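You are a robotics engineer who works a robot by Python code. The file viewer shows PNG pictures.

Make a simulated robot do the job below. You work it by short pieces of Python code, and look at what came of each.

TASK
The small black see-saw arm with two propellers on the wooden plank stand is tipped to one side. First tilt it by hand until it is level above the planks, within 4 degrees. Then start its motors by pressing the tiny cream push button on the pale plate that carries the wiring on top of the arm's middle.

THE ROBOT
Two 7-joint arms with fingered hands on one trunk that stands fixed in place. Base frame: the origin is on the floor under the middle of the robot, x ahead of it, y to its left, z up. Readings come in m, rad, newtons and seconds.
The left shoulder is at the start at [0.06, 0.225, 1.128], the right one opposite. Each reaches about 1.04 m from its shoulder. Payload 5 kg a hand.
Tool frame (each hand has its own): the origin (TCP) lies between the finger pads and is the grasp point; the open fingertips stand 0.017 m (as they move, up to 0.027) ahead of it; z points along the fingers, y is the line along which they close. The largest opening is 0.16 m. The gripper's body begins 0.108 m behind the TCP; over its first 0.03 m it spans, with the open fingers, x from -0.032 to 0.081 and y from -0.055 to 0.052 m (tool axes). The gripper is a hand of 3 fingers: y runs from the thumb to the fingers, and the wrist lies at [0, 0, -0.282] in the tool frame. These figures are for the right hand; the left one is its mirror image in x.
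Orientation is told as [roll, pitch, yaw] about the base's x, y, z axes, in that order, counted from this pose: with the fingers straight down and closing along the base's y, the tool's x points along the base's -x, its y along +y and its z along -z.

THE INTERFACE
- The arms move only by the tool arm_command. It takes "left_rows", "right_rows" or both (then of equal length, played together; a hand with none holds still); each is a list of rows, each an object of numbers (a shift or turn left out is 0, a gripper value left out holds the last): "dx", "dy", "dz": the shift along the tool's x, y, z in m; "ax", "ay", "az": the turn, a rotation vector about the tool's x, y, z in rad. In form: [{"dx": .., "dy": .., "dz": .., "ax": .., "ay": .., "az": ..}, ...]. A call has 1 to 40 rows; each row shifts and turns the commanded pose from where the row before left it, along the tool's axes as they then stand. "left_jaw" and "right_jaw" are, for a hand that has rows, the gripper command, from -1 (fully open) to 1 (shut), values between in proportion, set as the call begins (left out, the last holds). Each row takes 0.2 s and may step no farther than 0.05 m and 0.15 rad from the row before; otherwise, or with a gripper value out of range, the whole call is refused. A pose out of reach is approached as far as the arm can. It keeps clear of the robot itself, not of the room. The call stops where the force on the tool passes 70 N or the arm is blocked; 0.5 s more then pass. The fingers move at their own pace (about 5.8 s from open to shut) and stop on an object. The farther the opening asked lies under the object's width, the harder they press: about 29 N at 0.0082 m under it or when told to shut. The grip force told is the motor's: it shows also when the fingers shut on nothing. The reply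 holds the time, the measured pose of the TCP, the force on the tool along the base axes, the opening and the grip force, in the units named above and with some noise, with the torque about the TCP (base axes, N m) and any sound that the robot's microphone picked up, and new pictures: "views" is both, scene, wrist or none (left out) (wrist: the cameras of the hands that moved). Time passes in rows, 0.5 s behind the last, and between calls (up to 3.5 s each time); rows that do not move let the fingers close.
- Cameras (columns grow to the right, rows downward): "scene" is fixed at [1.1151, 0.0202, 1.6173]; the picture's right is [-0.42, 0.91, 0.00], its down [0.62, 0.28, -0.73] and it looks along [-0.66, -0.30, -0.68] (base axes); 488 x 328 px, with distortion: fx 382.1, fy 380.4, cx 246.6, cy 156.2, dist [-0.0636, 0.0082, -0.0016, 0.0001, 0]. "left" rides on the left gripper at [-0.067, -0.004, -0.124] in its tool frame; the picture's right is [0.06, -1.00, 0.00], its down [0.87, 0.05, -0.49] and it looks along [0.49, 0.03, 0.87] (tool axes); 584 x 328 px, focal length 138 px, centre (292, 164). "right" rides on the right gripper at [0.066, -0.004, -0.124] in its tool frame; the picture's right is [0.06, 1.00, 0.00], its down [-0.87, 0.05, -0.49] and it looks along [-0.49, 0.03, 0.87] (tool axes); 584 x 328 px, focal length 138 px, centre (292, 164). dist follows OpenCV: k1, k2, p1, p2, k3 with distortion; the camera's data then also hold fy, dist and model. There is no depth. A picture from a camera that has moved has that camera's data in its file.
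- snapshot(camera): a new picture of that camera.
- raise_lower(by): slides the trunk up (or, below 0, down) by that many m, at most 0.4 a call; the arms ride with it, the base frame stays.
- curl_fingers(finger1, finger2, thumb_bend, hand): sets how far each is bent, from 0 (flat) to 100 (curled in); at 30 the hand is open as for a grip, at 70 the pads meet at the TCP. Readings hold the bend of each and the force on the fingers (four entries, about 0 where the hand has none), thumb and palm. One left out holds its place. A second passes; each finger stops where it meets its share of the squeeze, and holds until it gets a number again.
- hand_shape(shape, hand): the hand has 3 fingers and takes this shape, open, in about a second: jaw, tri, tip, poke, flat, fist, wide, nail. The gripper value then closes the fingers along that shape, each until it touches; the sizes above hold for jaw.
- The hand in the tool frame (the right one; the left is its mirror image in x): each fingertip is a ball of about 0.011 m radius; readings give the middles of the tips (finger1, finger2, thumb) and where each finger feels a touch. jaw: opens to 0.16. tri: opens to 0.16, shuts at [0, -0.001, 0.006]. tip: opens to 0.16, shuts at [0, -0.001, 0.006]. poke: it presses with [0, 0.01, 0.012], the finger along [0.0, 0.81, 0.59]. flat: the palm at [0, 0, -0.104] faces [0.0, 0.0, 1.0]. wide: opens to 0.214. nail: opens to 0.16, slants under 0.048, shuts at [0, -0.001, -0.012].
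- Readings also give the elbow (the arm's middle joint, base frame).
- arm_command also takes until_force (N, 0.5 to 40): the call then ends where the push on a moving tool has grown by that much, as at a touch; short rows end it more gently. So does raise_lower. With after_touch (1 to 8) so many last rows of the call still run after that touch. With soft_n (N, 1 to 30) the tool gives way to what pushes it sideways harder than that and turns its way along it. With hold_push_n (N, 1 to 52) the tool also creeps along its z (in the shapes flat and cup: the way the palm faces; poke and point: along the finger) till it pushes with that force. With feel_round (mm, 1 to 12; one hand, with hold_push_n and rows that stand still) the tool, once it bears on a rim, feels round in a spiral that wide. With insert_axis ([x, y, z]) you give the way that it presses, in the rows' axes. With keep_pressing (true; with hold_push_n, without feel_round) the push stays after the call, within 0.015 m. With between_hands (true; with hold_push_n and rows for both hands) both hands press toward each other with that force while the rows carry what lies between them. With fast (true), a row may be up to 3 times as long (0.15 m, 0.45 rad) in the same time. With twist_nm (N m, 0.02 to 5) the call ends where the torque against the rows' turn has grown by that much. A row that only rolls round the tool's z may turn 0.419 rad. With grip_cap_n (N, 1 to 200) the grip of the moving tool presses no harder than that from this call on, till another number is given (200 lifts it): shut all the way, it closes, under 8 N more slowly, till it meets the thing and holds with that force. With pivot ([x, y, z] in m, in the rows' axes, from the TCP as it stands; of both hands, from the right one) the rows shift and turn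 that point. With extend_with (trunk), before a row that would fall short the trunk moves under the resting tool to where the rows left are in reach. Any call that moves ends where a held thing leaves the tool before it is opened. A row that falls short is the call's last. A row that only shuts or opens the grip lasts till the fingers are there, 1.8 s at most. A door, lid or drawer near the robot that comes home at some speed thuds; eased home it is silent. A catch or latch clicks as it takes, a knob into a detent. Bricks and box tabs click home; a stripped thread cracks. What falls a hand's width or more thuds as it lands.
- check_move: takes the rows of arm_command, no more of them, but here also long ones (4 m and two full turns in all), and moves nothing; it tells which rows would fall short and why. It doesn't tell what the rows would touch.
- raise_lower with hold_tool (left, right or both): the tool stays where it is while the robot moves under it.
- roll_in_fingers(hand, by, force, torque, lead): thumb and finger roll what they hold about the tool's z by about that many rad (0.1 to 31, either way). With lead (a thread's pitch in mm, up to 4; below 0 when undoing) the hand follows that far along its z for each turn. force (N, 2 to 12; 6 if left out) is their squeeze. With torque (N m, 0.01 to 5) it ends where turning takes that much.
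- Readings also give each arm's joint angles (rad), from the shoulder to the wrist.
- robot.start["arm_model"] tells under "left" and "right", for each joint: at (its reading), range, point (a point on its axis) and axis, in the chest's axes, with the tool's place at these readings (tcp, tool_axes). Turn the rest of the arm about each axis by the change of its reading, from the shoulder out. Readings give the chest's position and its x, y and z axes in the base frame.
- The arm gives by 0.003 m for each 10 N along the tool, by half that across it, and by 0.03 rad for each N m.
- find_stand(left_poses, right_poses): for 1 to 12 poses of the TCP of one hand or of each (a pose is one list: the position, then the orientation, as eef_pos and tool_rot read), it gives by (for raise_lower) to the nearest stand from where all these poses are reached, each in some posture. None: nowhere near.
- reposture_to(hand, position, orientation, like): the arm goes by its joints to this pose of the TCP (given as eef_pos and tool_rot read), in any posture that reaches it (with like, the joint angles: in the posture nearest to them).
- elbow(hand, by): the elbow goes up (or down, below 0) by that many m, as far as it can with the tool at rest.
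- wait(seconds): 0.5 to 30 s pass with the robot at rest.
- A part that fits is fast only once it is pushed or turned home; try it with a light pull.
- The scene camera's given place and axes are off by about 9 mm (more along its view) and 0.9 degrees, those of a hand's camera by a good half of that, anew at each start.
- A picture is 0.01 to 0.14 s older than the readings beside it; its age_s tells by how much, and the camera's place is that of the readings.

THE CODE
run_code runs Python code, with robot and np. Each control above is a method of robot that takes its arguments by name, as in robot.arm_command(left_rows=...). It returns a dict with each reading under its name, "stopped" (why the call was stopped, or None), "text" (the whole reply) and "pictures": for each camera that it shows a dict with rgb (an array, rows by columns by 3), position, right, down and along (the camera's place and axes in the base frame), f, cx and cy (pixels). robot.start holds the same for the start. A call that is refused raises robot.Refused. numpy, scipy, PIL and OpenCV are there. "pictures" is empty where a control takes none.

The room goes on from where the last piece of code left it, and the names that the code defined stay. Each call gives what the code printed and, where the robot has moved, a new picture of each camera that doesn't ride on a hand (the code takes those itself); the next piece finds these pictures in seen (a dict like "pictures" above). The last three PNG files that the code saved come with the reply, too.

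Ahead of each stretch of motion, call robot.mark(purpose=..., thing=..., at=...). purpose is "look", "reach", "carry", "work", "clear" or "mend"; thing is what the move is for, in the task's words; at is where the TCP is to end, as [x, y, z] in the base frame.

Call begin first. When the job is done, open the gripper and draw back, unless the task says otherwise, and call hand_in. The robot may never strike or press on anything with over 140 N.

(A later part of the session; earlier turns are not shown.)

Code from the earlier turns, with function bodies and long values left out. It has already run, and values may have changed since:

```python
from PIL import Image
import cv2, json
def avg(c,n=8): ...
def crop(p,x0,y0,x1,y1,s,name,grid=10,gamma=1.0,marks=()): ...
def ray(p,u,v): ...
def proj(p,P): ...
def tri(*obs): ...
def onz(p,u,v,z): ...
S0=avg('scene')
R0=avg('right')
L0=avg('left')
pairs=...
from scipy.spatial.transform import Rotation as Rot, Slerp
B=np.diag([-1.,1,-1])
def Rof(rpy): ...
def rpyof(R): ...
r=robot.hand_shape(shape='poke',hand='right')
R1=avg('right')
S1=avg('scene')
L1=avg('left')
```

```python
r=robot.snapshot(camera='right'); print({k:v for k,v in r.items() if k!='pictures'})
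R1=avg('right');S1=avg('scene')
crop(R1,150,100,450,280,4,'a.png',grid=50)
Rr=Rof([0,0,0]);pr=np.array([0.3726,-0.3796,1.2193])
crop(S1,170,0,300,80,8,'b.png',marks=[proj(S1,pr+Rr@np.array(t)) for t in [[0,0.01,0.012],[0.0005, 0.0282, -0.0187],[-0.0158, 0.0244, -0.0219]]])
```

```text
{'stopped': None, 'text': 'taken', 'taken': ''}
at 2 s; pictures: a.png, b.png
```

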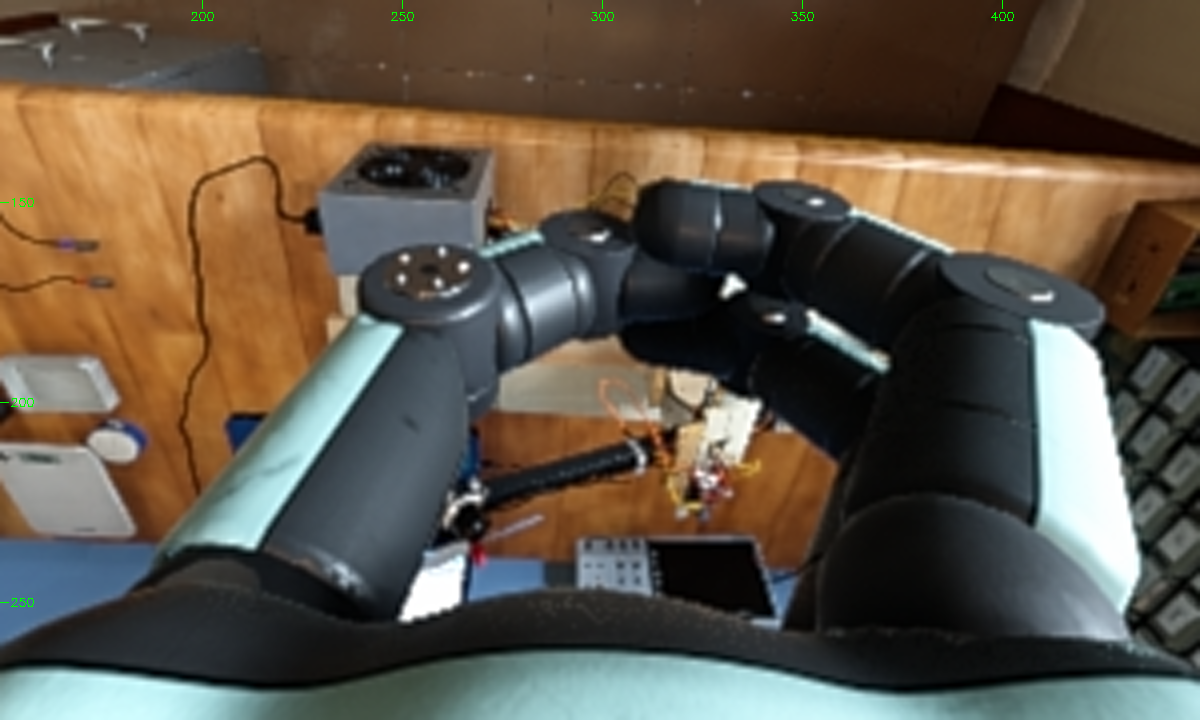

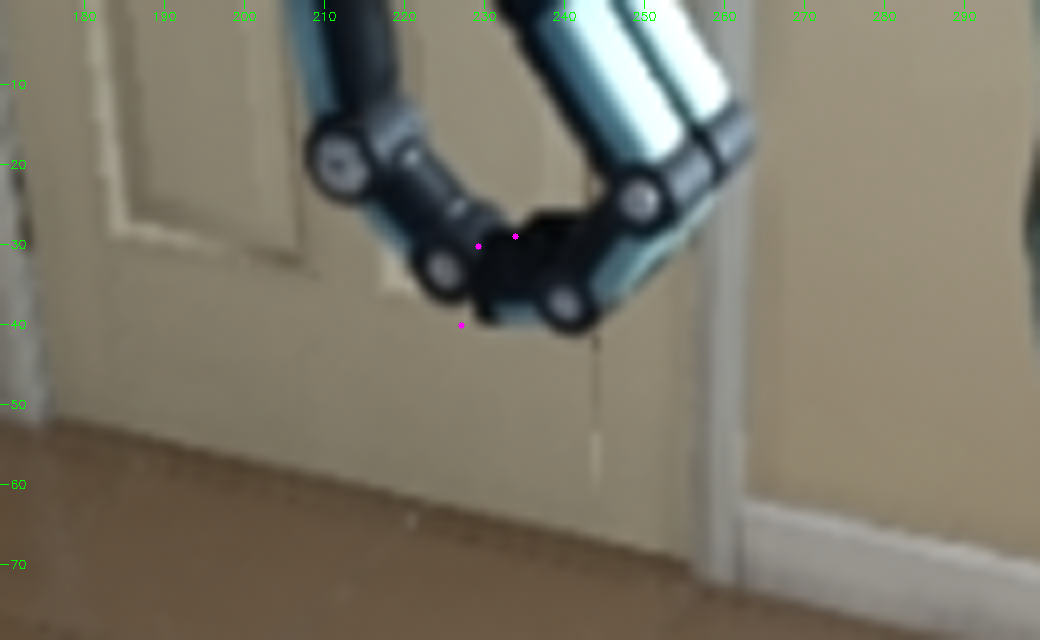

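```python
cmd={'left':[np.array([0.4489,-0.0158,1.2718]),Rof([0.002,0.001,-0.001])],'right':[np.array([0.3726,-0.3796,1.2193]),Rof([0,0,0])]}
def rows_from(p,R,poses):
    rows=[]
    for q,Q in poses:
        d=R.T@(q-p); a=Rot.from_matrix(R.T@Q).as_rotvec()
        rows.append(dict(zip(['dx','dy','dz','ax','ay','az'],map(float,[*d,*a])))); p,R=q,Q
    return rows
def line(p,R,q,Q,n=None,v=0.03,w=0.1,ease=True):
    q=np.array(q,float); a=Rot.from_matrix(R.T@Q).as_rotvec()
    if n is None: n=int(max(3,np.ceil((1.4 if ease else 1)*max(np.linalg.norm(q-p)/v,np.linalg.norm(a)/w))))
    t=np.arange(1,n+1)/n
    s=t*t*(3-2*t) if ease else t
    return [(p+(q-p)*k,R@Rot.from_rotvec(a*k).as_matrix()) for k in s]
def Rz(d): return Rot.from_euler('z',d,degrees=True).as_matrix()
def Ry(d): return Rot.from_euler('y',d,degrees=True).as_matrix()
def Rx(d): return Rot.from_euler('x',d,degrees=True).as_matrix()
def chk(h,q,Q):
    r=robot.check_move(**{h+'_rows':rows_from(*cmd[h],line(*cmd[h],q,Q,n=20))}); return r['text']
for yaw in [90,60,-60,-90]:
    for t in [0,20]:
        print('R',yaw,t,chk('right',[0.755,-0.35,0.94],Ry(-t)@Rz(yaw)@B))
for yaw in [0,60,90,150,-90,-120,-179]:
    print('L',yaw,chk('left',[0.79,-0.175,0.945],Rx(-20)@Ry(-28)@Rz(yaw)@B))
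```

```text
R 90 0 right hand would fall short: row 15, 16, 17, 18, 19 (row 15: joint 7 at its end (1 is at the shoulder); short by 0.013 m and 0.035 rad; another posture of the arm reaches the last pose; with extend_with the robot looks for a place from which the rows are in reach)
right fingertips at the last pose, as now bent (base frame): [[0.731, -0.365, 0.961], [0.731, -0.335, 0.961], [0.727, -0.35, 0.958]]
R 90 20 every row is in reach
right fingertips at the last pose, as now bent (base frame): [[0.725, -0.366, 0.951], [0.725, -0.336, 0.951], [0.722, -0.351, 0.947]]
R 60 0 every row is in reach
right fingertips at the last pose, as now bent (base frame): [[0.726, -0.352, 0.961], [0.741, -0.326, 0.961], [0.73, -0.337, 0.958]]
R 60 20 every row is in reach
right fingertips at the last pose, as now bent (base frame): [[0.721, -0.352, 0.95], [0.735, -0.326, 0.955], [0.725, -0.337, 0.948]]
R -60 0 every row is in reach
right fingertips at the last pose, as now bent (base frame): [[0.768, -0.326, 0.961], [0.783, -0.352, 0.961], [0.779, -0.337, 0.958]]
R -60 20 every row is in reach
right fingertips at the last pose, as now bent (base frame): [[0.76, -0.326, 0.964], [0.774, -0.352, 0.969], [0.771, -0.337, 0.965]]
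R -90 0 every row is in reach
right fingertips at the last pose, as now bent (base frame): [[0.779, -0.335, 0.961], [0.779, -0.365, 0.961], [0.783, -0.35, 0.958]]
R -90 20 every row is in reach
right fingertips at the last pose, as now bent (base frame): [[0.77, -0.336, 0.968], [0.77, -0.366, 0.968], [0.775, -0.351, 0.966]]
L 0 every row is in reach
left fingertips at the last pose, as now bent (base frame): [[0.807, -0.089, 0.915], [0.781, -0.094, 0.902], [0.794, -0.263, 0.973]]
L 60 every row is in reach
left fingertips at the last pose, as now bent (base frame): [[0.731, -0.134, 0.888], [0.718, -0.161, 0.891], [0.864, -0.207, 0.992]]
L 90 every row is in reach
left fingertips at the last pose, as now bent (base frame): [[0.714, -0.178, 0.895], [0.714, -0.206, 0.905], [0.875, -0.162, 0.981]]
L 150 left hand would fall short: row 16, 17, 18, 19, 20 (row 16: joint 7 at its end (1 is at the shoulder); short by 0.025 m and 0.14 rad; another posture of the arm reaches the last pose; with extend_with the robot looks for a place from which the rows are in reach)
left fingertips at the last pose, as now bent (base frame): [[0.743, -0.254, 0.939], [0.765, -0.263, 0.955], [0.834, -0.094, 0.934]]
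L -90 every row is in reach
left fingertips at the last pose, as now bent (base frame): [[0.874, -0.176, 0.986], [0.874, -0.148, 0.975], [0.712, -0.192, 0.901]]
L -120 every row is in reach
left fingertips at the last pose, as now bent (base frame): [[0.857, -0.22, 0.992], [0.87, -0.194, 0.99], [0.723, -0.146, 0.89]]
L -179 every row is in reach
left fingertips at the last pose, as now bent (base frame): [[0.782, -0.265, 0.965], [0.808, -0.26, 0.978], [0.792, -0.091, 0.908]]
at 2 s; pictures: scene
```

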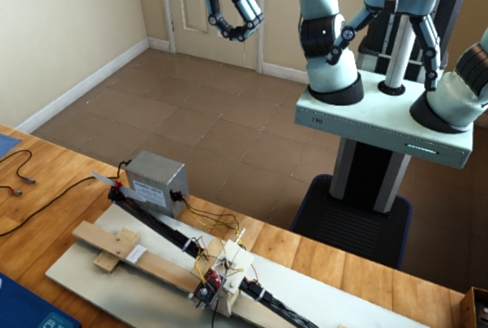

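```python
last={}
def show(r,h):
    print('t',r['time_s'],'stopped',r['stopped'])
    for k in ['eef_pos','tool_rot','force','ft_torque','bend','finger forces','fingertips','joint angles','elbow']:
        print(' ',h,k,r.get(f'{h}_{k}'))
    known=('left_','right_','time_s','trunk','chest')
    for l in r['text'].split('\n'):
        if not l.startswith(known) or 'touch' in l or 'mean' in l: print('  >',l)
def go(h,poses,**kw):
    global last
    rows=rows_from(*cmd[h],poses)
    r=robot.arm_command(**{h+'_rows':rows},**kw)
    if r['stopped']: cmd[h]=[np.array(r[h+'_eef_pos']),Rof(r[h+'_tool_rot'])]
    else: cmd[h]=[poses[-1][0].copy(),poses[-1][1].copy()]
    last=r; show(r,h); return r
QR=Ry(-20)@Rz(90)@B
robot.mark(purpose='reach',thing='raised side of the see-saw arm',at=[0.71,-0.33,1.05])
r=go('right',line(*cmd['right'],[0.71,-0.33,1.05],QR,v=0.04,w=0.13))
R2=avg('right');S2=avg('scene'); r2=r
crop(R2,0,0,584,328,3,'a.png',grid=50)
crop(S2,90,100,290,320,5,'b.png',grid=20)
```

```text
t 5.8 stopped None
  right eef_pos [0.7094, -0.3309, 1.0492]
  right tool_rot [-0.348, 0.004, 1.569]
  right force [-0.7, -0.4, 0.3]
  right ft_torque [0.02, 0.04, 0.0]
  right bend [71.0, 71.0, 100.0]
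  right finger forces [0.0, 0.0, 0.0, 0.1, 0.1, 0.0]
  right fingertips [[0.0149, 0.0258, -0.0244], [-0.0152, 0.0264, -0.0238], [-0.0006, 0.0288, -0.0228]]
  right joint angles [0.497, 0.557, 0.639, 1.559, -1.159, 1.077, -3.005]
  right elbow [0.2788, -0.4256, 1.4]
  > right joints allow a turn about the tool's z of: [6.283, 0.0]
at 6 s; pictures: scene, a.png, b.png
```

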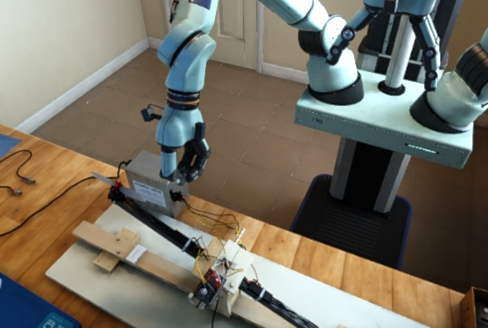

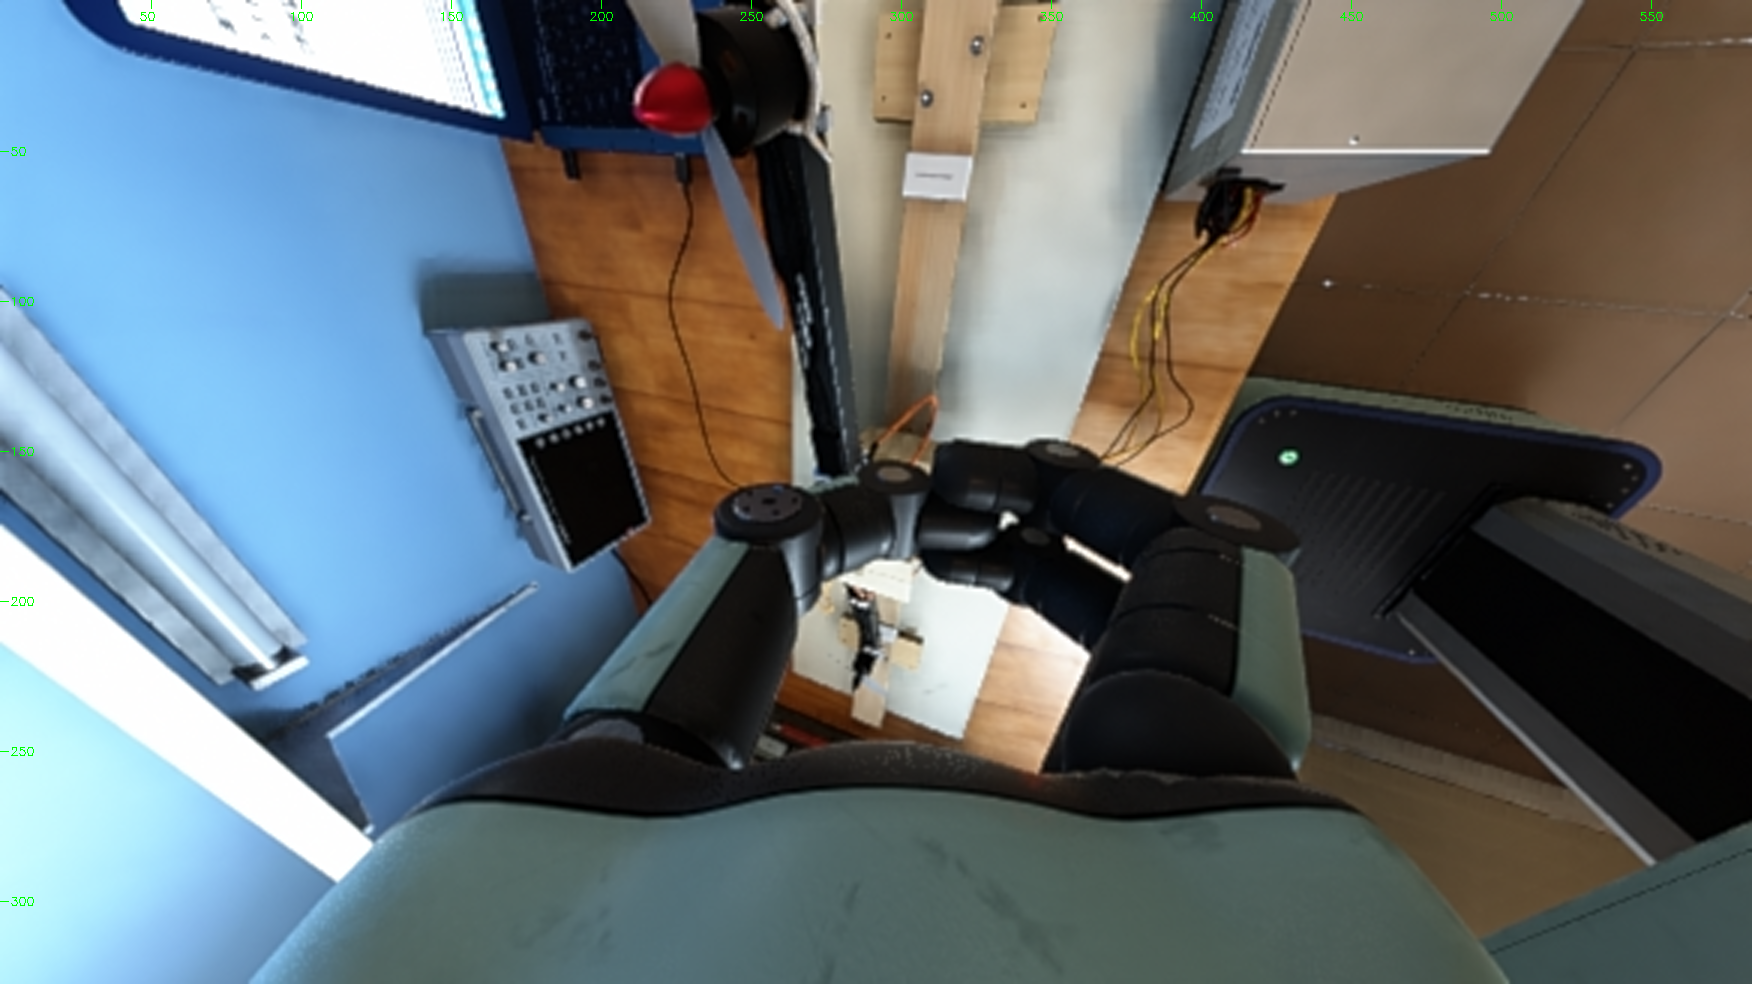

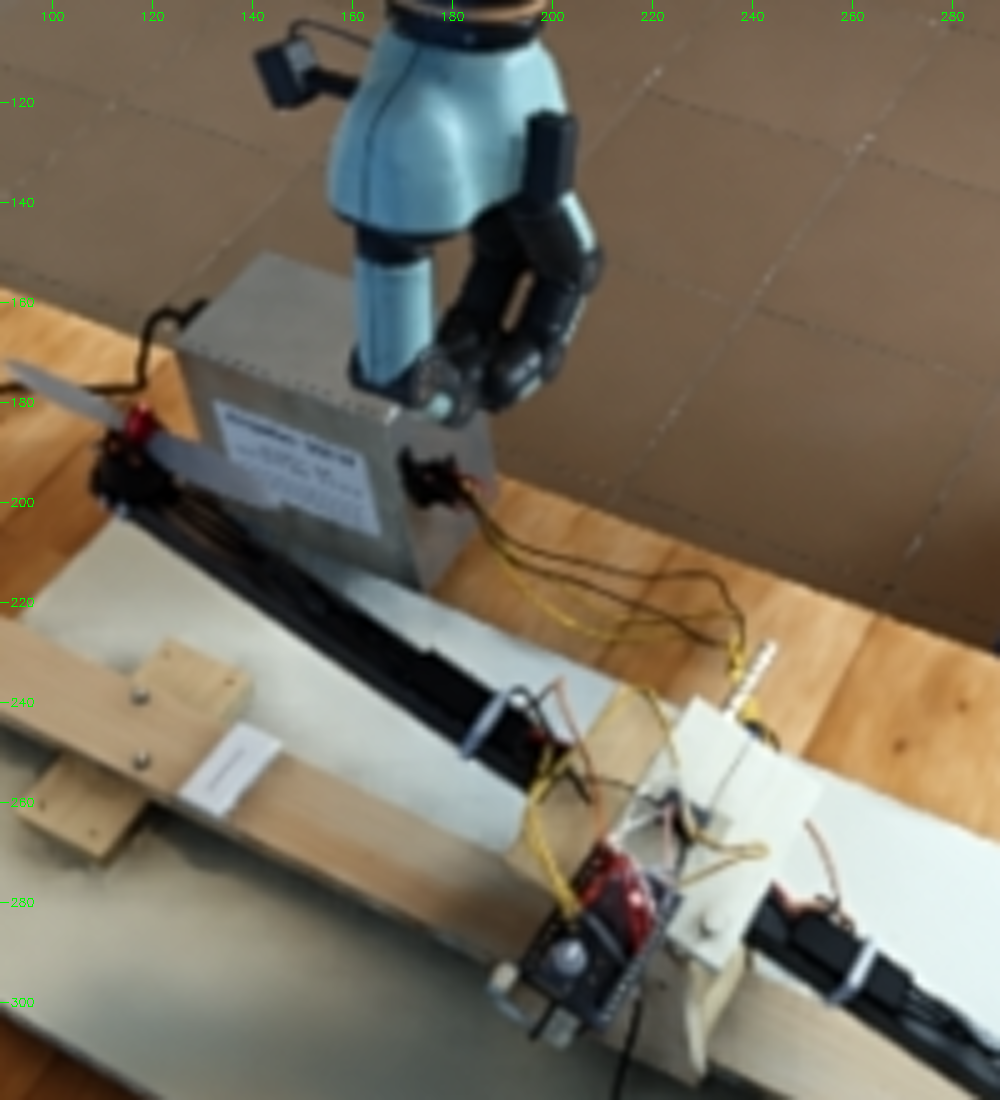

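```python
crop(R2,200,0,360,120,9,'a.png',gamma=.7)
crop(R2,240,110,360,260,8,'b.png',gamma=.7)
crop(R2,370,0,530,110,8,'c.png',gamma=.8)
```

```text
at 6 s; pictures: a.png, b.png, c.png
```

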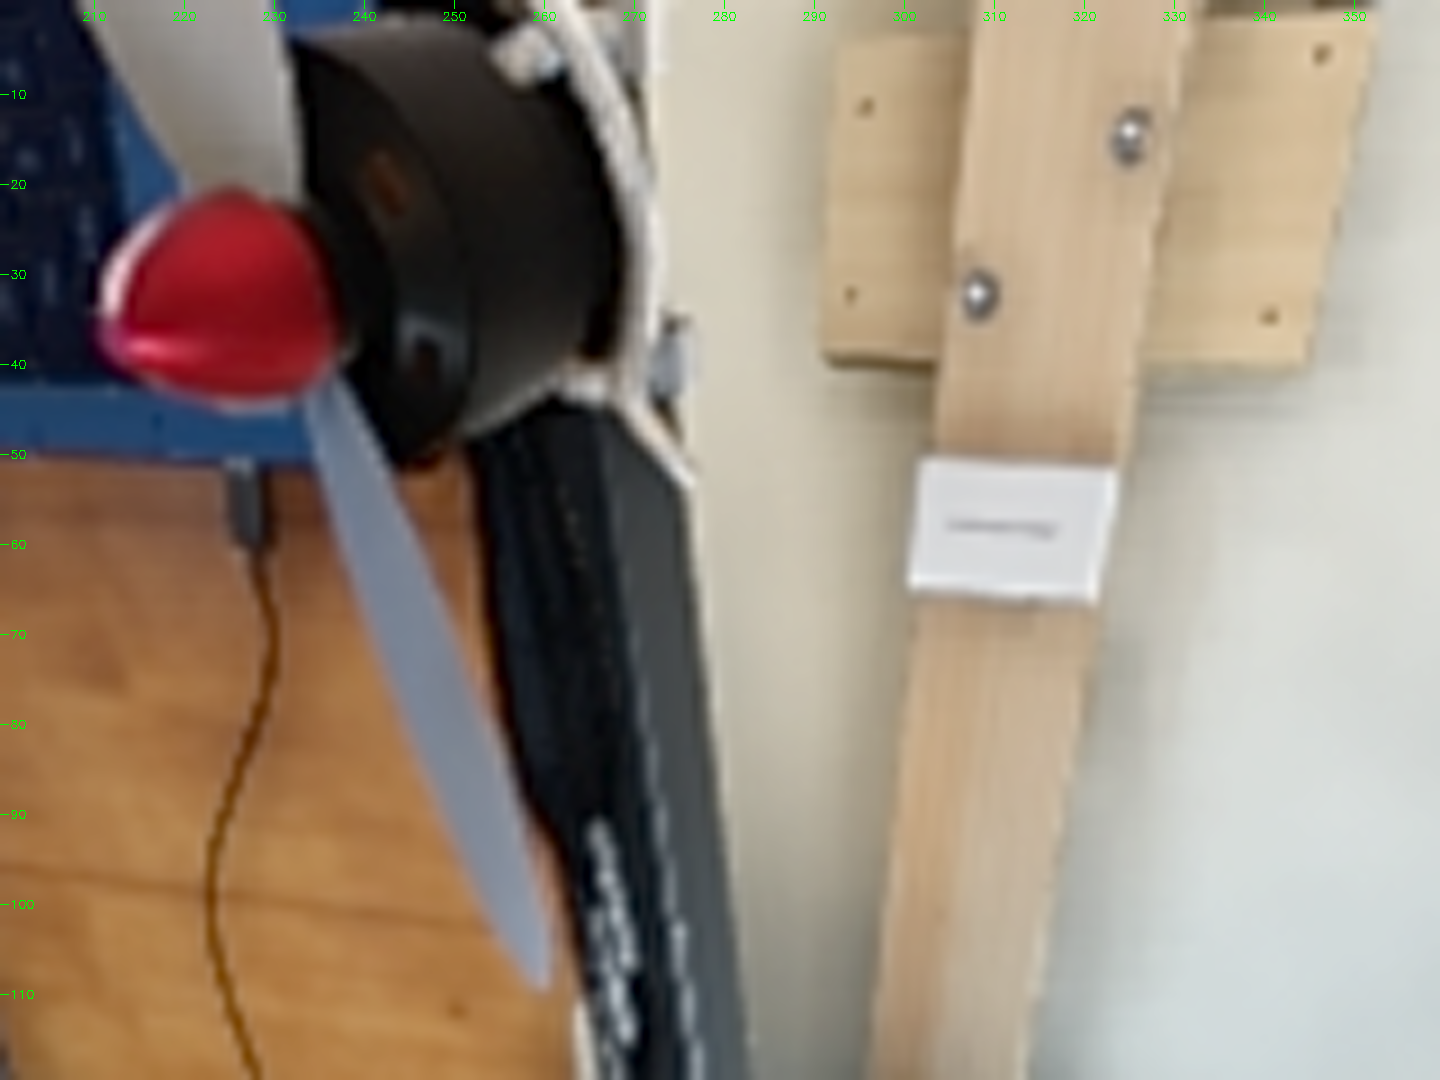

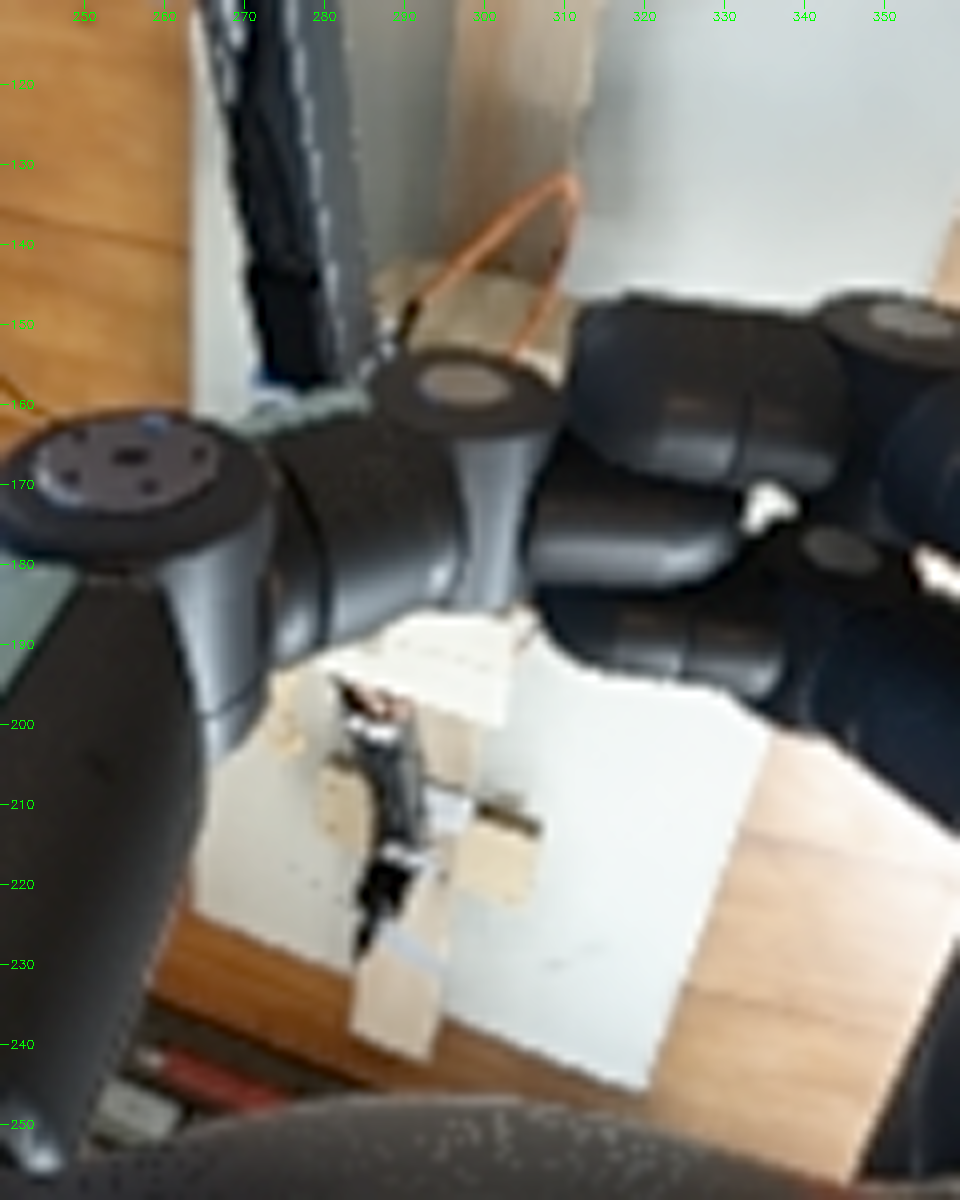

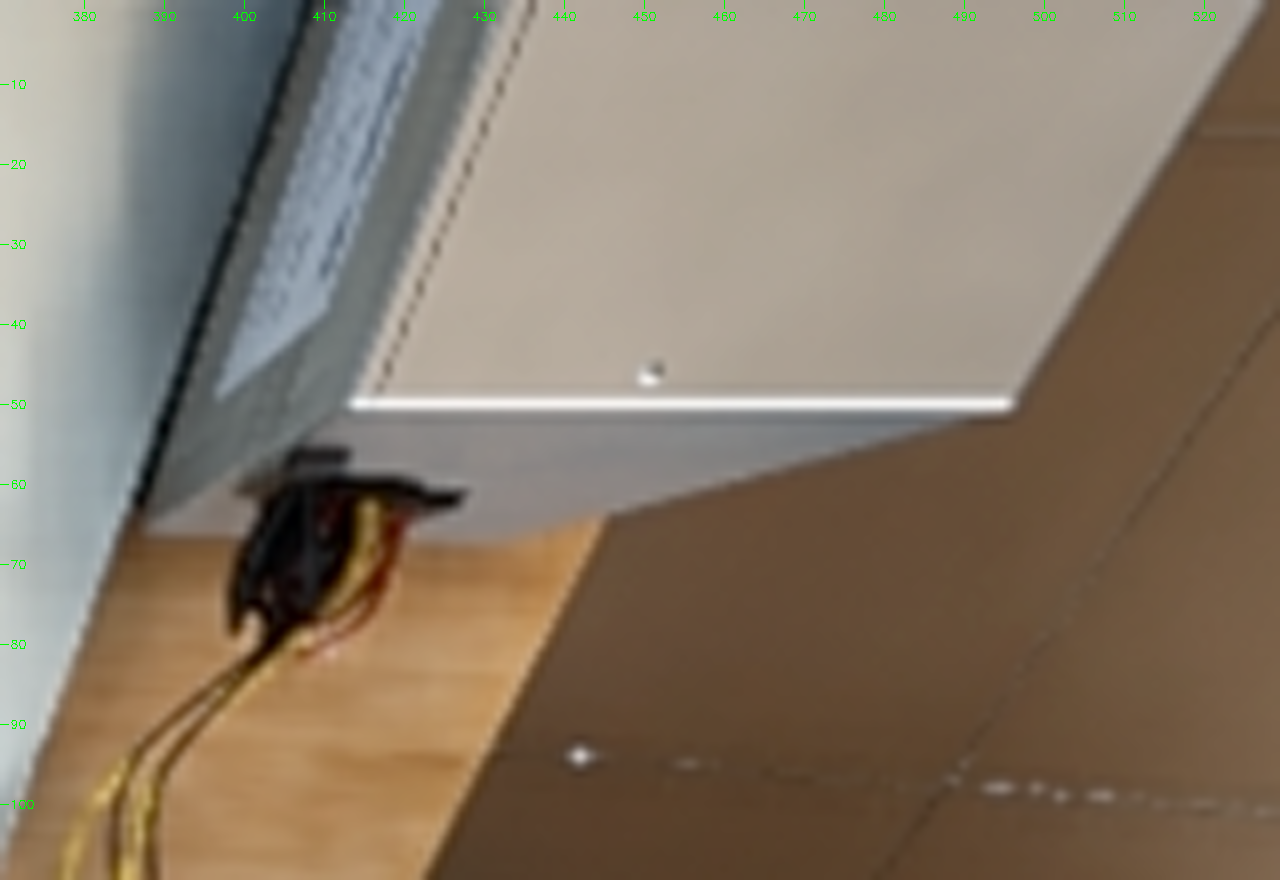

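```python
from scipy.optimize import least_squares
V={'S0':(S0,'scene'),'R0':(R0,'right'),'R2':(R2,'right'),'L0':(L0,'left')}
O={'screw1':dict(S0=(117.3,238.7),R0=(257,182.8),R2=(325.1,14.6)),
'screw2':dict(S0=(117.7,251.8),R0=(262.2,187.7),R2=(308.3,32.2)),
'n1':dict(S0=(123,230.4),R2=(346.3,5.5)),'n2':dict(S0=(135.4,235.8),R2=(340.6,34.6)),
'n3':dict(S0=(97.9,260.4),R2=(295.7,11.3)),'n4':dict(S0=(108,266),R2=(294,32.2)),
'lab1':dict(S0=(137.7,244),R0=(268.5,182.3),R2=(323.7,51.7)),
'lab2':dict(S0=(146.2,248),R0=(274.3,182.5),R2=(321.3,66.5)),
'lab3':dict(S0=(133.5,262.7),R0=(274,190.5),R2=(300.3,64.8)),
'lab4':dict(S0=(125,258.3),R0=(268.5,190.2),R2=(301.7,50.3)),
'psu1':dict(S0=(166.5,183.7),R0=(268.3,169.5),R2=(413,50),L0=(448,38.5)),
'psu3':dict(S0=(183.7,163.5),R2=(496.5,50.3),L0=(434.5,75)),
'psu2':dict(S0=(124.5,168),R0=(232.5,168),L0=(501,33.5)),
'psu4':dict(S0=(143,150),L0=(482,71)),
'spin':dict(S0=(117.8,184),R0=(269.3,238.3),R2=(224,32.5)),
'propB':dict(S0=(146,200.7),R0=(285.5,228.8),R2=(259.7,109.5)),
'propA':dict(S0=(90.5,171.5),R0=(250.5,243)),
'pl2':dict(S0=(254,256),R0=(339.5,199.5),R2=(302.3,200.5)),
'pl1':dict(S0=(229,238.7),R0=(326,202)),'pl3':dict(S0=(233.5,293.5),R0=(334.5,215.5)),
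'tieR':dict(S0=(187,243),R0=(309.5,216.5)),'tieL':dict(S0=(262,292),R0=(344.5,204.5),R2=(286,200.5)),
'orange':dict(S0=(201.7,235),R0=(301,194.5),R2=(311,131.3)),
'bc':dict(L0=(215,55),R2=(320.3,245.7)),
'knot1':dict(S0=(282,240.5),L0=(323,76)),'knot2':dict(S0=(269.5,248.5),L0=(328.7,64)),
'led':dict(R0=(331.3,64.3),R2=(429.3,152),L0=(307.3,131))}
flat=[['screw1','screw2'],['n1','n2','n3','n4'],['lab1','lab2','lab3','lab4'],['psu1','psu2','psu3','psu4'],['knot1','knot2']]
CAL={c:np.zeros(6) for c in ['scene','right','left']}
def corr(p,c,e=None):
    e=CAL[c] if e is None else e
    M=np.array([p['right'],p['down'],p['along']]).T; M2=M@Rot.from_rotvec(e[3:]).as_matrix()
    q=dict(p); q['position']=p['position']+M@e[:3]; q['right'],q['down'],q['along']=M2.T
    if c!='scene': q['cx']=p['cx']-.5;q['cy']=p['cy']-.5
    return q
def fproj(p,P):
    d=np.asarray(P)-p['position']; z=d@p['along']; x=d@p['right']/z;y=d@p['down']/z
    if 'dist' in p:
        k1,k2,p1,p2,k3=p['dist'];r2=x*x+y*y;k=1+k1*r2+k2*r2*r2
        x,y=x*k+2*p1*x*y+p2*(r2+2*x*x),y*k+p1*(r2+2*y*y)+2*p2*x*y
    return np.stack([p['cx']+p['f']*x,p['cy']+p.get('fy',p['f'])*y],-1)
def BA():
    names=list(O);cs=list(CAL)
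    x0=np.concatenate([CAL[c] for c in cs]+[tri(*[(V[v][0],*uv) for v,uv in O[n].items()])[0] for n in names])
    def un(x): return {c:x[6*i:6*i+6] for i,c in enumerate(cs)},{n:x[18+3*i:21+3*i] for i,n in enumerate(names)}
    def f(x):
        E,P=un(x);res=[]
        C={v:corr(p,c,E[c]) for v,(p,c) in V.items()}
        for n in names:
            for v,uv in O[n].items(): res+=list((fproj(C[v],P[n])-uv)/0.5)
        for c in cs:
            k=1 if c=='scene' else .55
            res+=list(E[c][:3]/(np.array([.005,.005,.008])*k))+list(E[c][3:]/(.009*k))
        for g in flat:
            z=np.array([P[n][2] for n in g]);res+=list((z-z.mean())/.0005)
        return np.array(res)
    s=least_squares(f,x0,loss='soft_l1',f_scale=2,x_scale=.01);E,P=un(s.x);CAL.update(E)
    for c in cs: print(c,E[c].round(4))
    for n in names: print(n,P[n].round(4),{v:float(np.linalg.norm(fproj(corr(*V[v]),P[n])-uv).round(1)) for v,uv in O[n].items()})
    return P
P=BA()
```

```text
scene [ 0.0002  0.0011 -0.0094  0.0014 -0.0052 -0.0021]
right [ 0.0022  0.0005 -0.0045 -0.0032  0.0045 -0.0004]
left [-0.0006  0.0004  0.0069 -0.0024 -0.0039  0.0013]
screw1 [ 0.7432 -0.5272  0.788 ] {'S0': 0.3, 'R0': 0.1, 'R2': 0.1}
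screw2 [ 0.7746 -0.5015  0.7879] {'S0': 0.1, 'R0': 0.2, 'R2': 0.1}
n1 [ 0.7066 -0.543   0.7722] {'S0': 0.4, 'R2': 0.2}
n2 [ 0.7073 -0.4999  0.7723] {'S0': 0.0, 'R2': 0.0}
n3 [ 0.8115 -0.5406  0.7723] {'S0': 0.2, 'R2': 0.1}
n4 [ 0.8129 -0.5066  0.7723] {'S0': 0.1, 'R2': 0.1}
lab1 [ 0.7347 -0.4676  0.7918] {'S0': 0.2, 'R0': 0.2, 'R2': 0.0}
lab2 [ 0.7353 -0.4406  0.7918] {'S0': 0.3, 'R0': 0.3, 'R2': 0.2}
lab3 [ 0.7852 -0.4429  0.7919] {'S0': 0.2, 'R0': 0.4, 'R2': 0.1}
lab4 [ 0.7845 -0.4699  0.792 ] {'S0': 0.2, 'R0': 0.2, 'R2': 0.1}
psu1 [ 0.5957 -0.4518  0.8919] {'S0': 0.3, 'R0': 0.4, 'R2': 0.2, 'L0': 0.2}
psu3 [ 0.5109 -0.4517  0.8921] {'S0': 0.4, 'R2': 0.3, 'L0': 0.3}
psu2 [ 0.5962 -0.5899  0.892 ] {'S0': 0.2, 'R0': 0.3, 'L0': 0.3}
psu4 [ 0.5127 -0.589   0.892 ] {'S0': 0.3, 'L0': 0.3}
spin [ 0.7613 -0.4293  1.063 ] {'S0': 0.3, 'R0': 0.6, 'R2': 0.2}
propB [ 0.7537 -0.3736  1.0313] {'S0': 0.1, 'R0': 0.4, 'R2': 0.1}
propA [ 0.7682 -0.4894  1.0793] {'S0': 0.1, 'R0': 0.2}
pl2 [ 0.7129 -0.1505  0.9164] {'S0': 0.1, 'R0': 0.4, 'R2': 0.2}
pl1 [ 0.7079 -0.2122  0.9364] {'S0': 0.2, 'R0': 0.5}
pl3 [ 0.8086 -0.1517  0.9179] {'S0': 0.0, 'R0': 0.0}
tieR [ 0.7687 -0.2765  0.9616] {'S0': 0.1, 'R0': 0.2}
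tieL [ 0.7673 -0.1066  0.8891] {'S0': 0.6, 'R0': 0.3, 'R2': 0.7}
orange [ 0.715  -0.3153  0.8948] {'S0': 13.9, 'R0': 0.7, 'R2': 3.1}
bc [0.627  0.2574 0.7509] {'L0': 0.0, 'R2': 0.0}
knot1 [ 0.5354 -0.1438  0.7427] {'S0': 0.1, 'L0': 0.1}
knot2 [ 0.5733 -0.1646  0.7426] {'S0': 0.2, 'L0': 0.2}
led [ 0.1687 -0.1281  0.2504] {'R0': 0.2, 'R2': 0.2, 'L0': 0.2}
at 6 s; pictures: none, as the robot has not moved
```

```python
del O['orange']
import io,contextlib
with contextlib.redirect_stdout(io.StringIO()): P=BA()
print(CAL,{k:P[k].round(4) for k in ['spin','propB','tieR','tieL','pl2','pl3']})
cS=corr(S0,'scene');cR2=corr(R2,'right');cR0=corr(R0,'right')
edges=[(cR2,(-1,-1),[(276,55),(278.5,80),(283,119),(286,145)]),(cR2,(-1,1),[(266.5,50),(272,84),(277,118),(281,148)]),
(cR2,(1,1),[(252,52),(255.5,72),(262.5,100)]),
(cS,(1,-1),[(116,204),(150,227.5),(181,249),(194,257.5),(239,288.5),(255,298),(303,327.5)]),
(cR0,(-1,-1),[(272,220),(290,214.7),(305,210.3),(345,200),(359,195.5)])]
def f(x):
    x0,z0,yaw,th,w,h=x;M=Rz(yaw)@Rx(-th);c=np.array([x0,-0.2,z0]);res=[]
    for cam,(a,b),pts in edges:
        e=c+M@np.array([a*w/2,0,b*h/2]);u=M[:,1]
        for uv in pts:
            o,d=ray(cam,*uv);n=np.cross(e-o,u);n/=np.linalg.norm(n);res.append(n@d*cam['f'])
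    return np.array(res)
s=least_squares(f,[.762,.91,0,22,.02,.02],x_scale=[.01,.01,1,1,.01,.01]);print(s.x.round(4),s.fun.round(1))
# plank edges
for uv in [(83.5,220.5),(118,235.7),(188,270)]: print('near',onz(cS,*uv,0.787))
for uv in [(283.3,238.5),(293.3,242.3),(296,119),(313.5,119)]: print('plank',onz(cR2,*uv,0.787))
print('rod',tri((cS,244,228),(cR0,331,193)))
crop(S0,150,200,340,328,8,'a.png',gamma=.55)
crop(R0,295,170,365,235,16,'b.png',gamma=.9)
```

```text
{'scene': array([ 0.00079012, -0.00016524, -0.00828969,  0.00063818, -0.00577427,
       -0.0026458 ]), 'right': array([ 2.29171856e-03,  6.90964797e-05, -4.24982912e-03, -3.63122419e-03,
        4.63447145e-03,  5.55657491e-05]), 'left': array([-0.00037026,  0.00025388,  0.00698257, -0.00238249, -0.00397543,
        0.00151003])} {'spin': array([ 0.7606, -0.4293,  1.0633]), 'propB': array([ 0.7531, -0.3738,  1.0317]), 'tieR': array([ 0.7679, -0.2765,  0.962 ]), 'tieL': array([ 0.7667, -0.1069,  0.8896]), 'pl2': array([ 0.7123, -0.1508,  0.9167]), 'pl3': array([ 0.8077, -0.1518,  0.9184])}
[ 7.65700e-01  9.14100e-01 -1.10770e+00  2.15809e+01  1.85000e-02
  1.86000e-02] [-0.2 -0.  -0.3 -0.5  0.4 -0.  -0.1  0.2 -0.2  0.4 -0.5 -0.4 -0.1  0.4
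  0.2  1.1  0.3 -1.1  0.8  0.5  0.1  0.5 -0.1]
near [ 0.7345 -0.652   0.787 ]
near [ 0.7335 -0.5331  0.787 ]
near [ 0.7413 -0.3125  0.787 ]
plank [0.8039 0.2535 0.787 ]
plank [0.7521 0.2524 0.787 ]
plank [ 0.7868 -0.3177  0.787 ]
plank [ 0.7372 -0.3242  0.787 ]
rod (array([ 0.6644, -0.1987,  0.9302]), [np.float64(0.0021), np.float64(0.0021)])
at 6 s; pictures: a.png, b.png
```

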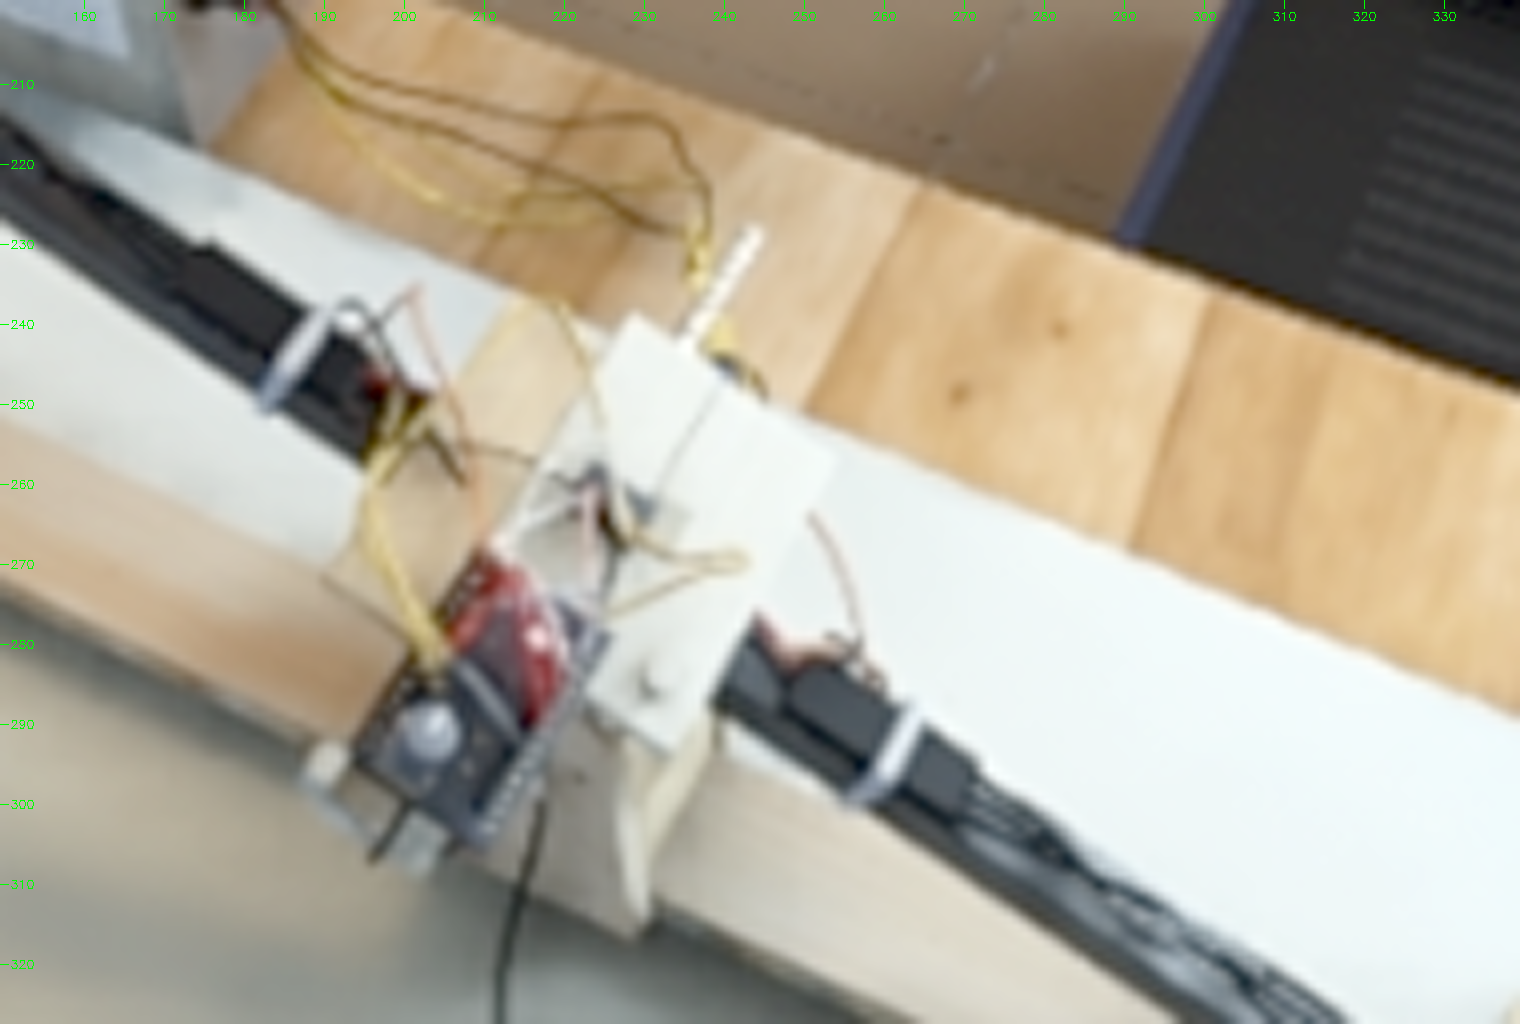

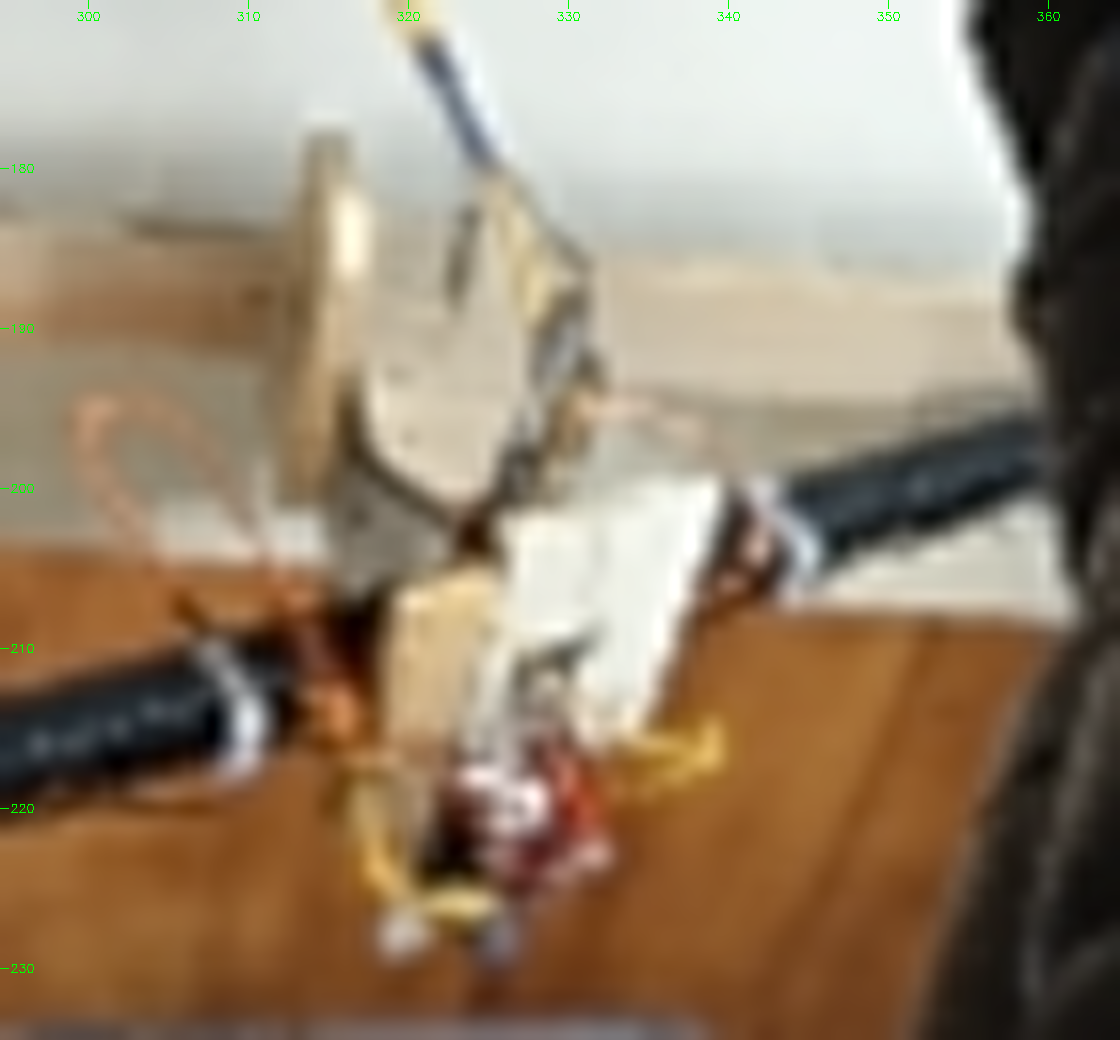

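```python
robot.mark(purpose='reach',thing='raised side of the see-saw arm',at=[0.74,-0.323,0.995])
r=robot.curl_fingers(thumb_bend=62,hand='right');show(r,'right');last=r
R3=avg('right');S3=avg('scene')
pr=np.array(r['right_eef_pos']);Rr=Rof(r['right_tool_rot'])
tips=[pr+Rr@np.array(t) for t in r['right_fingertips']];print(tips)
crop(R3,150,60,450,280,4,'a.png',grid=50,gamma=.7,marks=[fproj(corr(R3,'right'),t) for t in tips])
crop(S3,130,120,230,220,9,'b.png',gamma=.7,marks=[fproj(corr(S3,'scene'),t) for t in tips])
```

```text
t 7.1 stopped None
  right eef_pos [0.7094, -0.3309, 1.0492]
  right tool_rot [-0.35, 0.005, 1.568]
  right force [0.0, -0.8, 0.1]
  right ft_torque [0.03, -0.05, 0.02]
  right bend [74.0, 74.0, 92.0]
  right finger forces [0.0, 0.0, 0.0, 0.0, 0.0, 0.1]
  right fingertips [[0.0155, 0.0194, -0.0272], [-0.0145, 0.0195, -0.0269], [-0.0001, 0.0234, -0.0267]]
  right joint angles [0.497, 0.557, 0.637, 1.56, -1.157, 1.075, -3.005]
  right elbow [0.2788, -0.4256, 1.4]
  > left_mean force: [0.15, -0.01, 0.12]
  > right_mean force: [0.02, 0.03, 0.01]
[array([ 0.68180638, -0.34622821,  1.06817598]), array([ 0.68189919, -0.31623031,  1.06770989]), array([ 0.67826395, -0.33062765,  1.06625673])]
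at 7 s; pictures: scene, a.png, b.png
```

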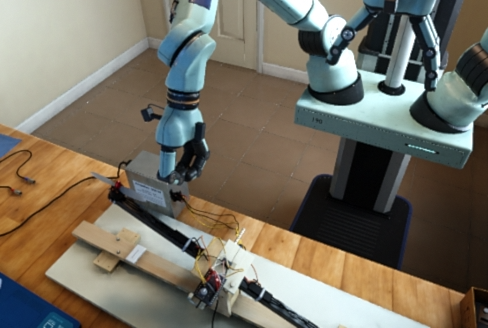

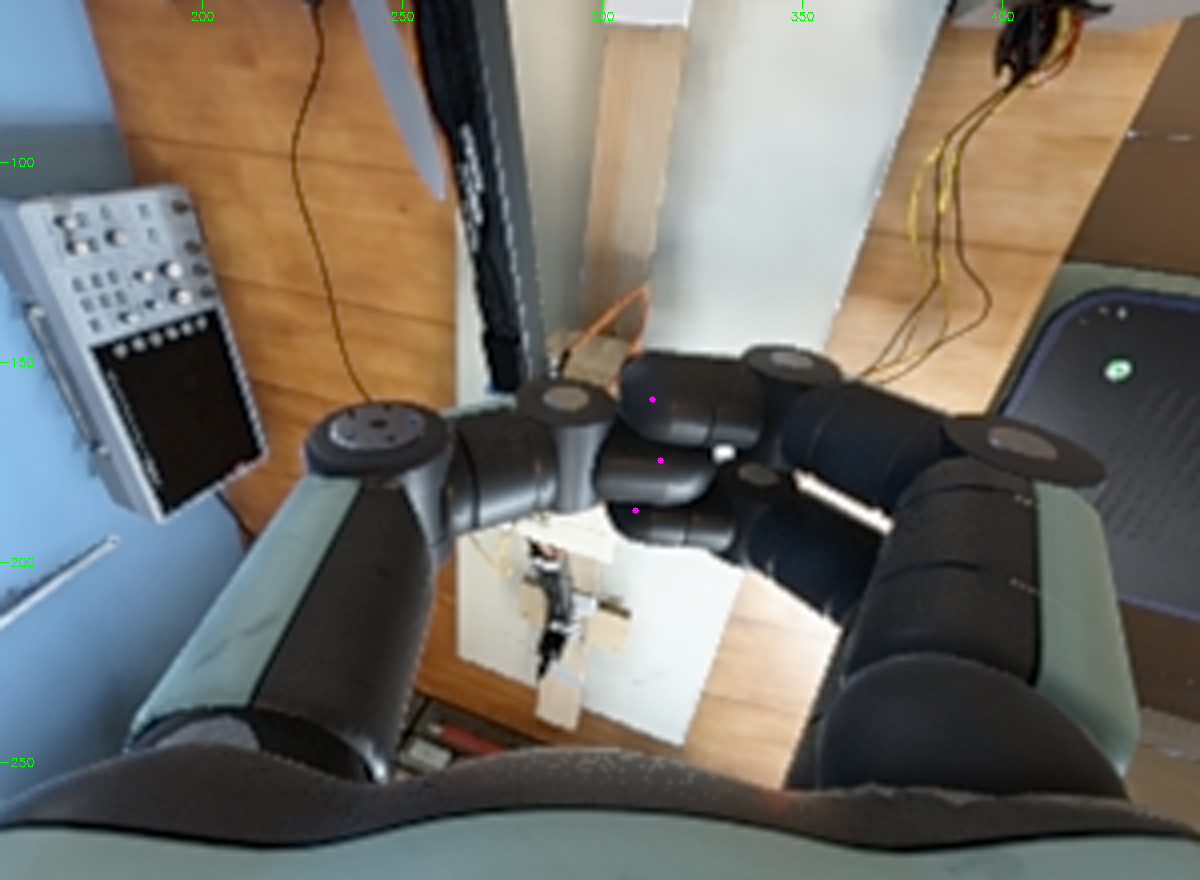

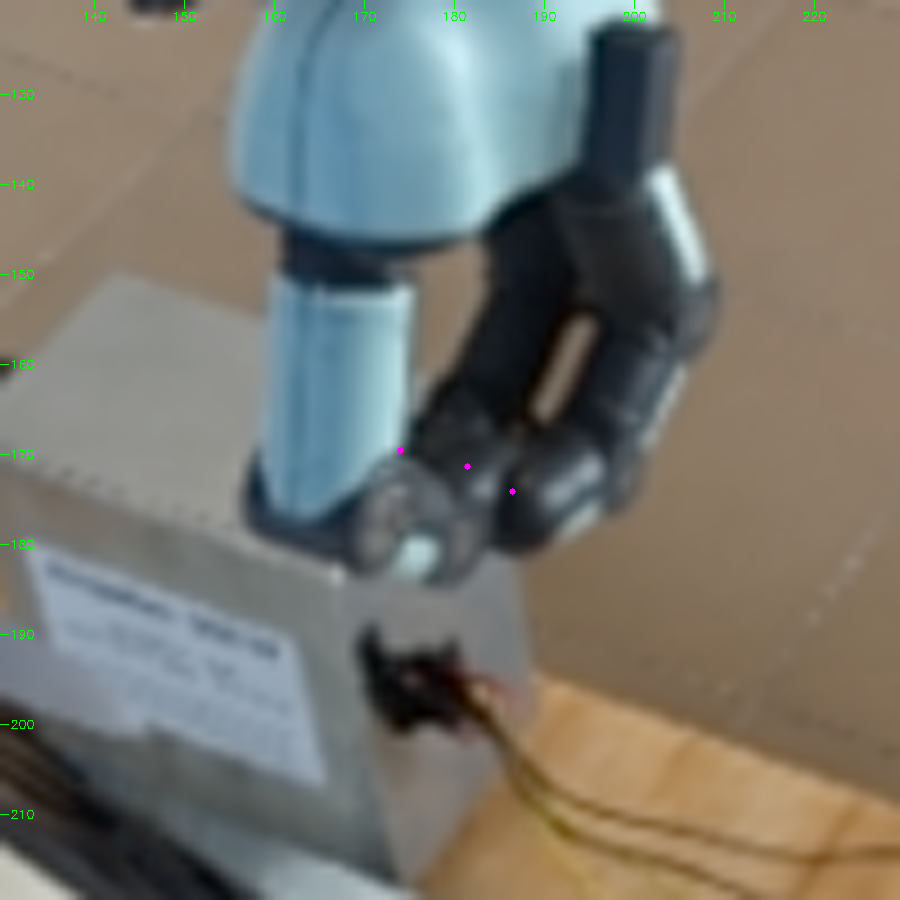

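```python
robot.mark(purpose='mend',thing='right thumb caught between the fingers',at=[0.71,-0.33,1.05])
r=robot.hand_shape(shape='jaw',hand='right');show(r,'right');last=r;print(r['right_opening'])
R3=avg('right');S3=avg('scene')
pr=np.array(r['right_eef_pos']);Rr=Rof(r['right_tool_rot'])
tips=[pr+Rr@np.array(t) for t in r['right_fingertips']];print(tips)
crop(R3,150,60,450,280,4,'a.png',grid=50,gamma=.7,marks=[fproj(corr(R3,'right'),t) for t in tips])
crop(R3,240,140,330,240,11,'b.png',gamma=1.3)
```

```text
t 8.0 stopped None
  right eef_pos [0.7093, -0.3309, 1.0492]
  right tool_rot [-0.35, 0.005, 1.568]
  right force [0.9, -0.2, 0.5]
  right ft_torque [-0.01, 0.0, 0.02]
  right bend [30.0, 30.0, 25.0]
  right finger forces [0.0, 0.1, 0.0, 0.0, 0.0, 0.0]
  right fingertips [[0.0149, 0.0904, 0.0076], [-0.0149, 0.0914, 0.0069], [-0.0001, -0.0869, 0.0075]]
  right joint angles [0.497, 0.557, 0.637, 1.56, -1.157, 1.075, -3.005]
  right elbow [0.2788, -0.4256, 1.4]
0.1602
[array([ 0.62694485, -0.34576027,  1.01113778]), array([ 0.62584879, -0.31595588,  1.01130344]), array([ 0.79350349, -0.3309217 ,  1.07195174])]
at 8 s; pictures: scene, a.png, b.png
```

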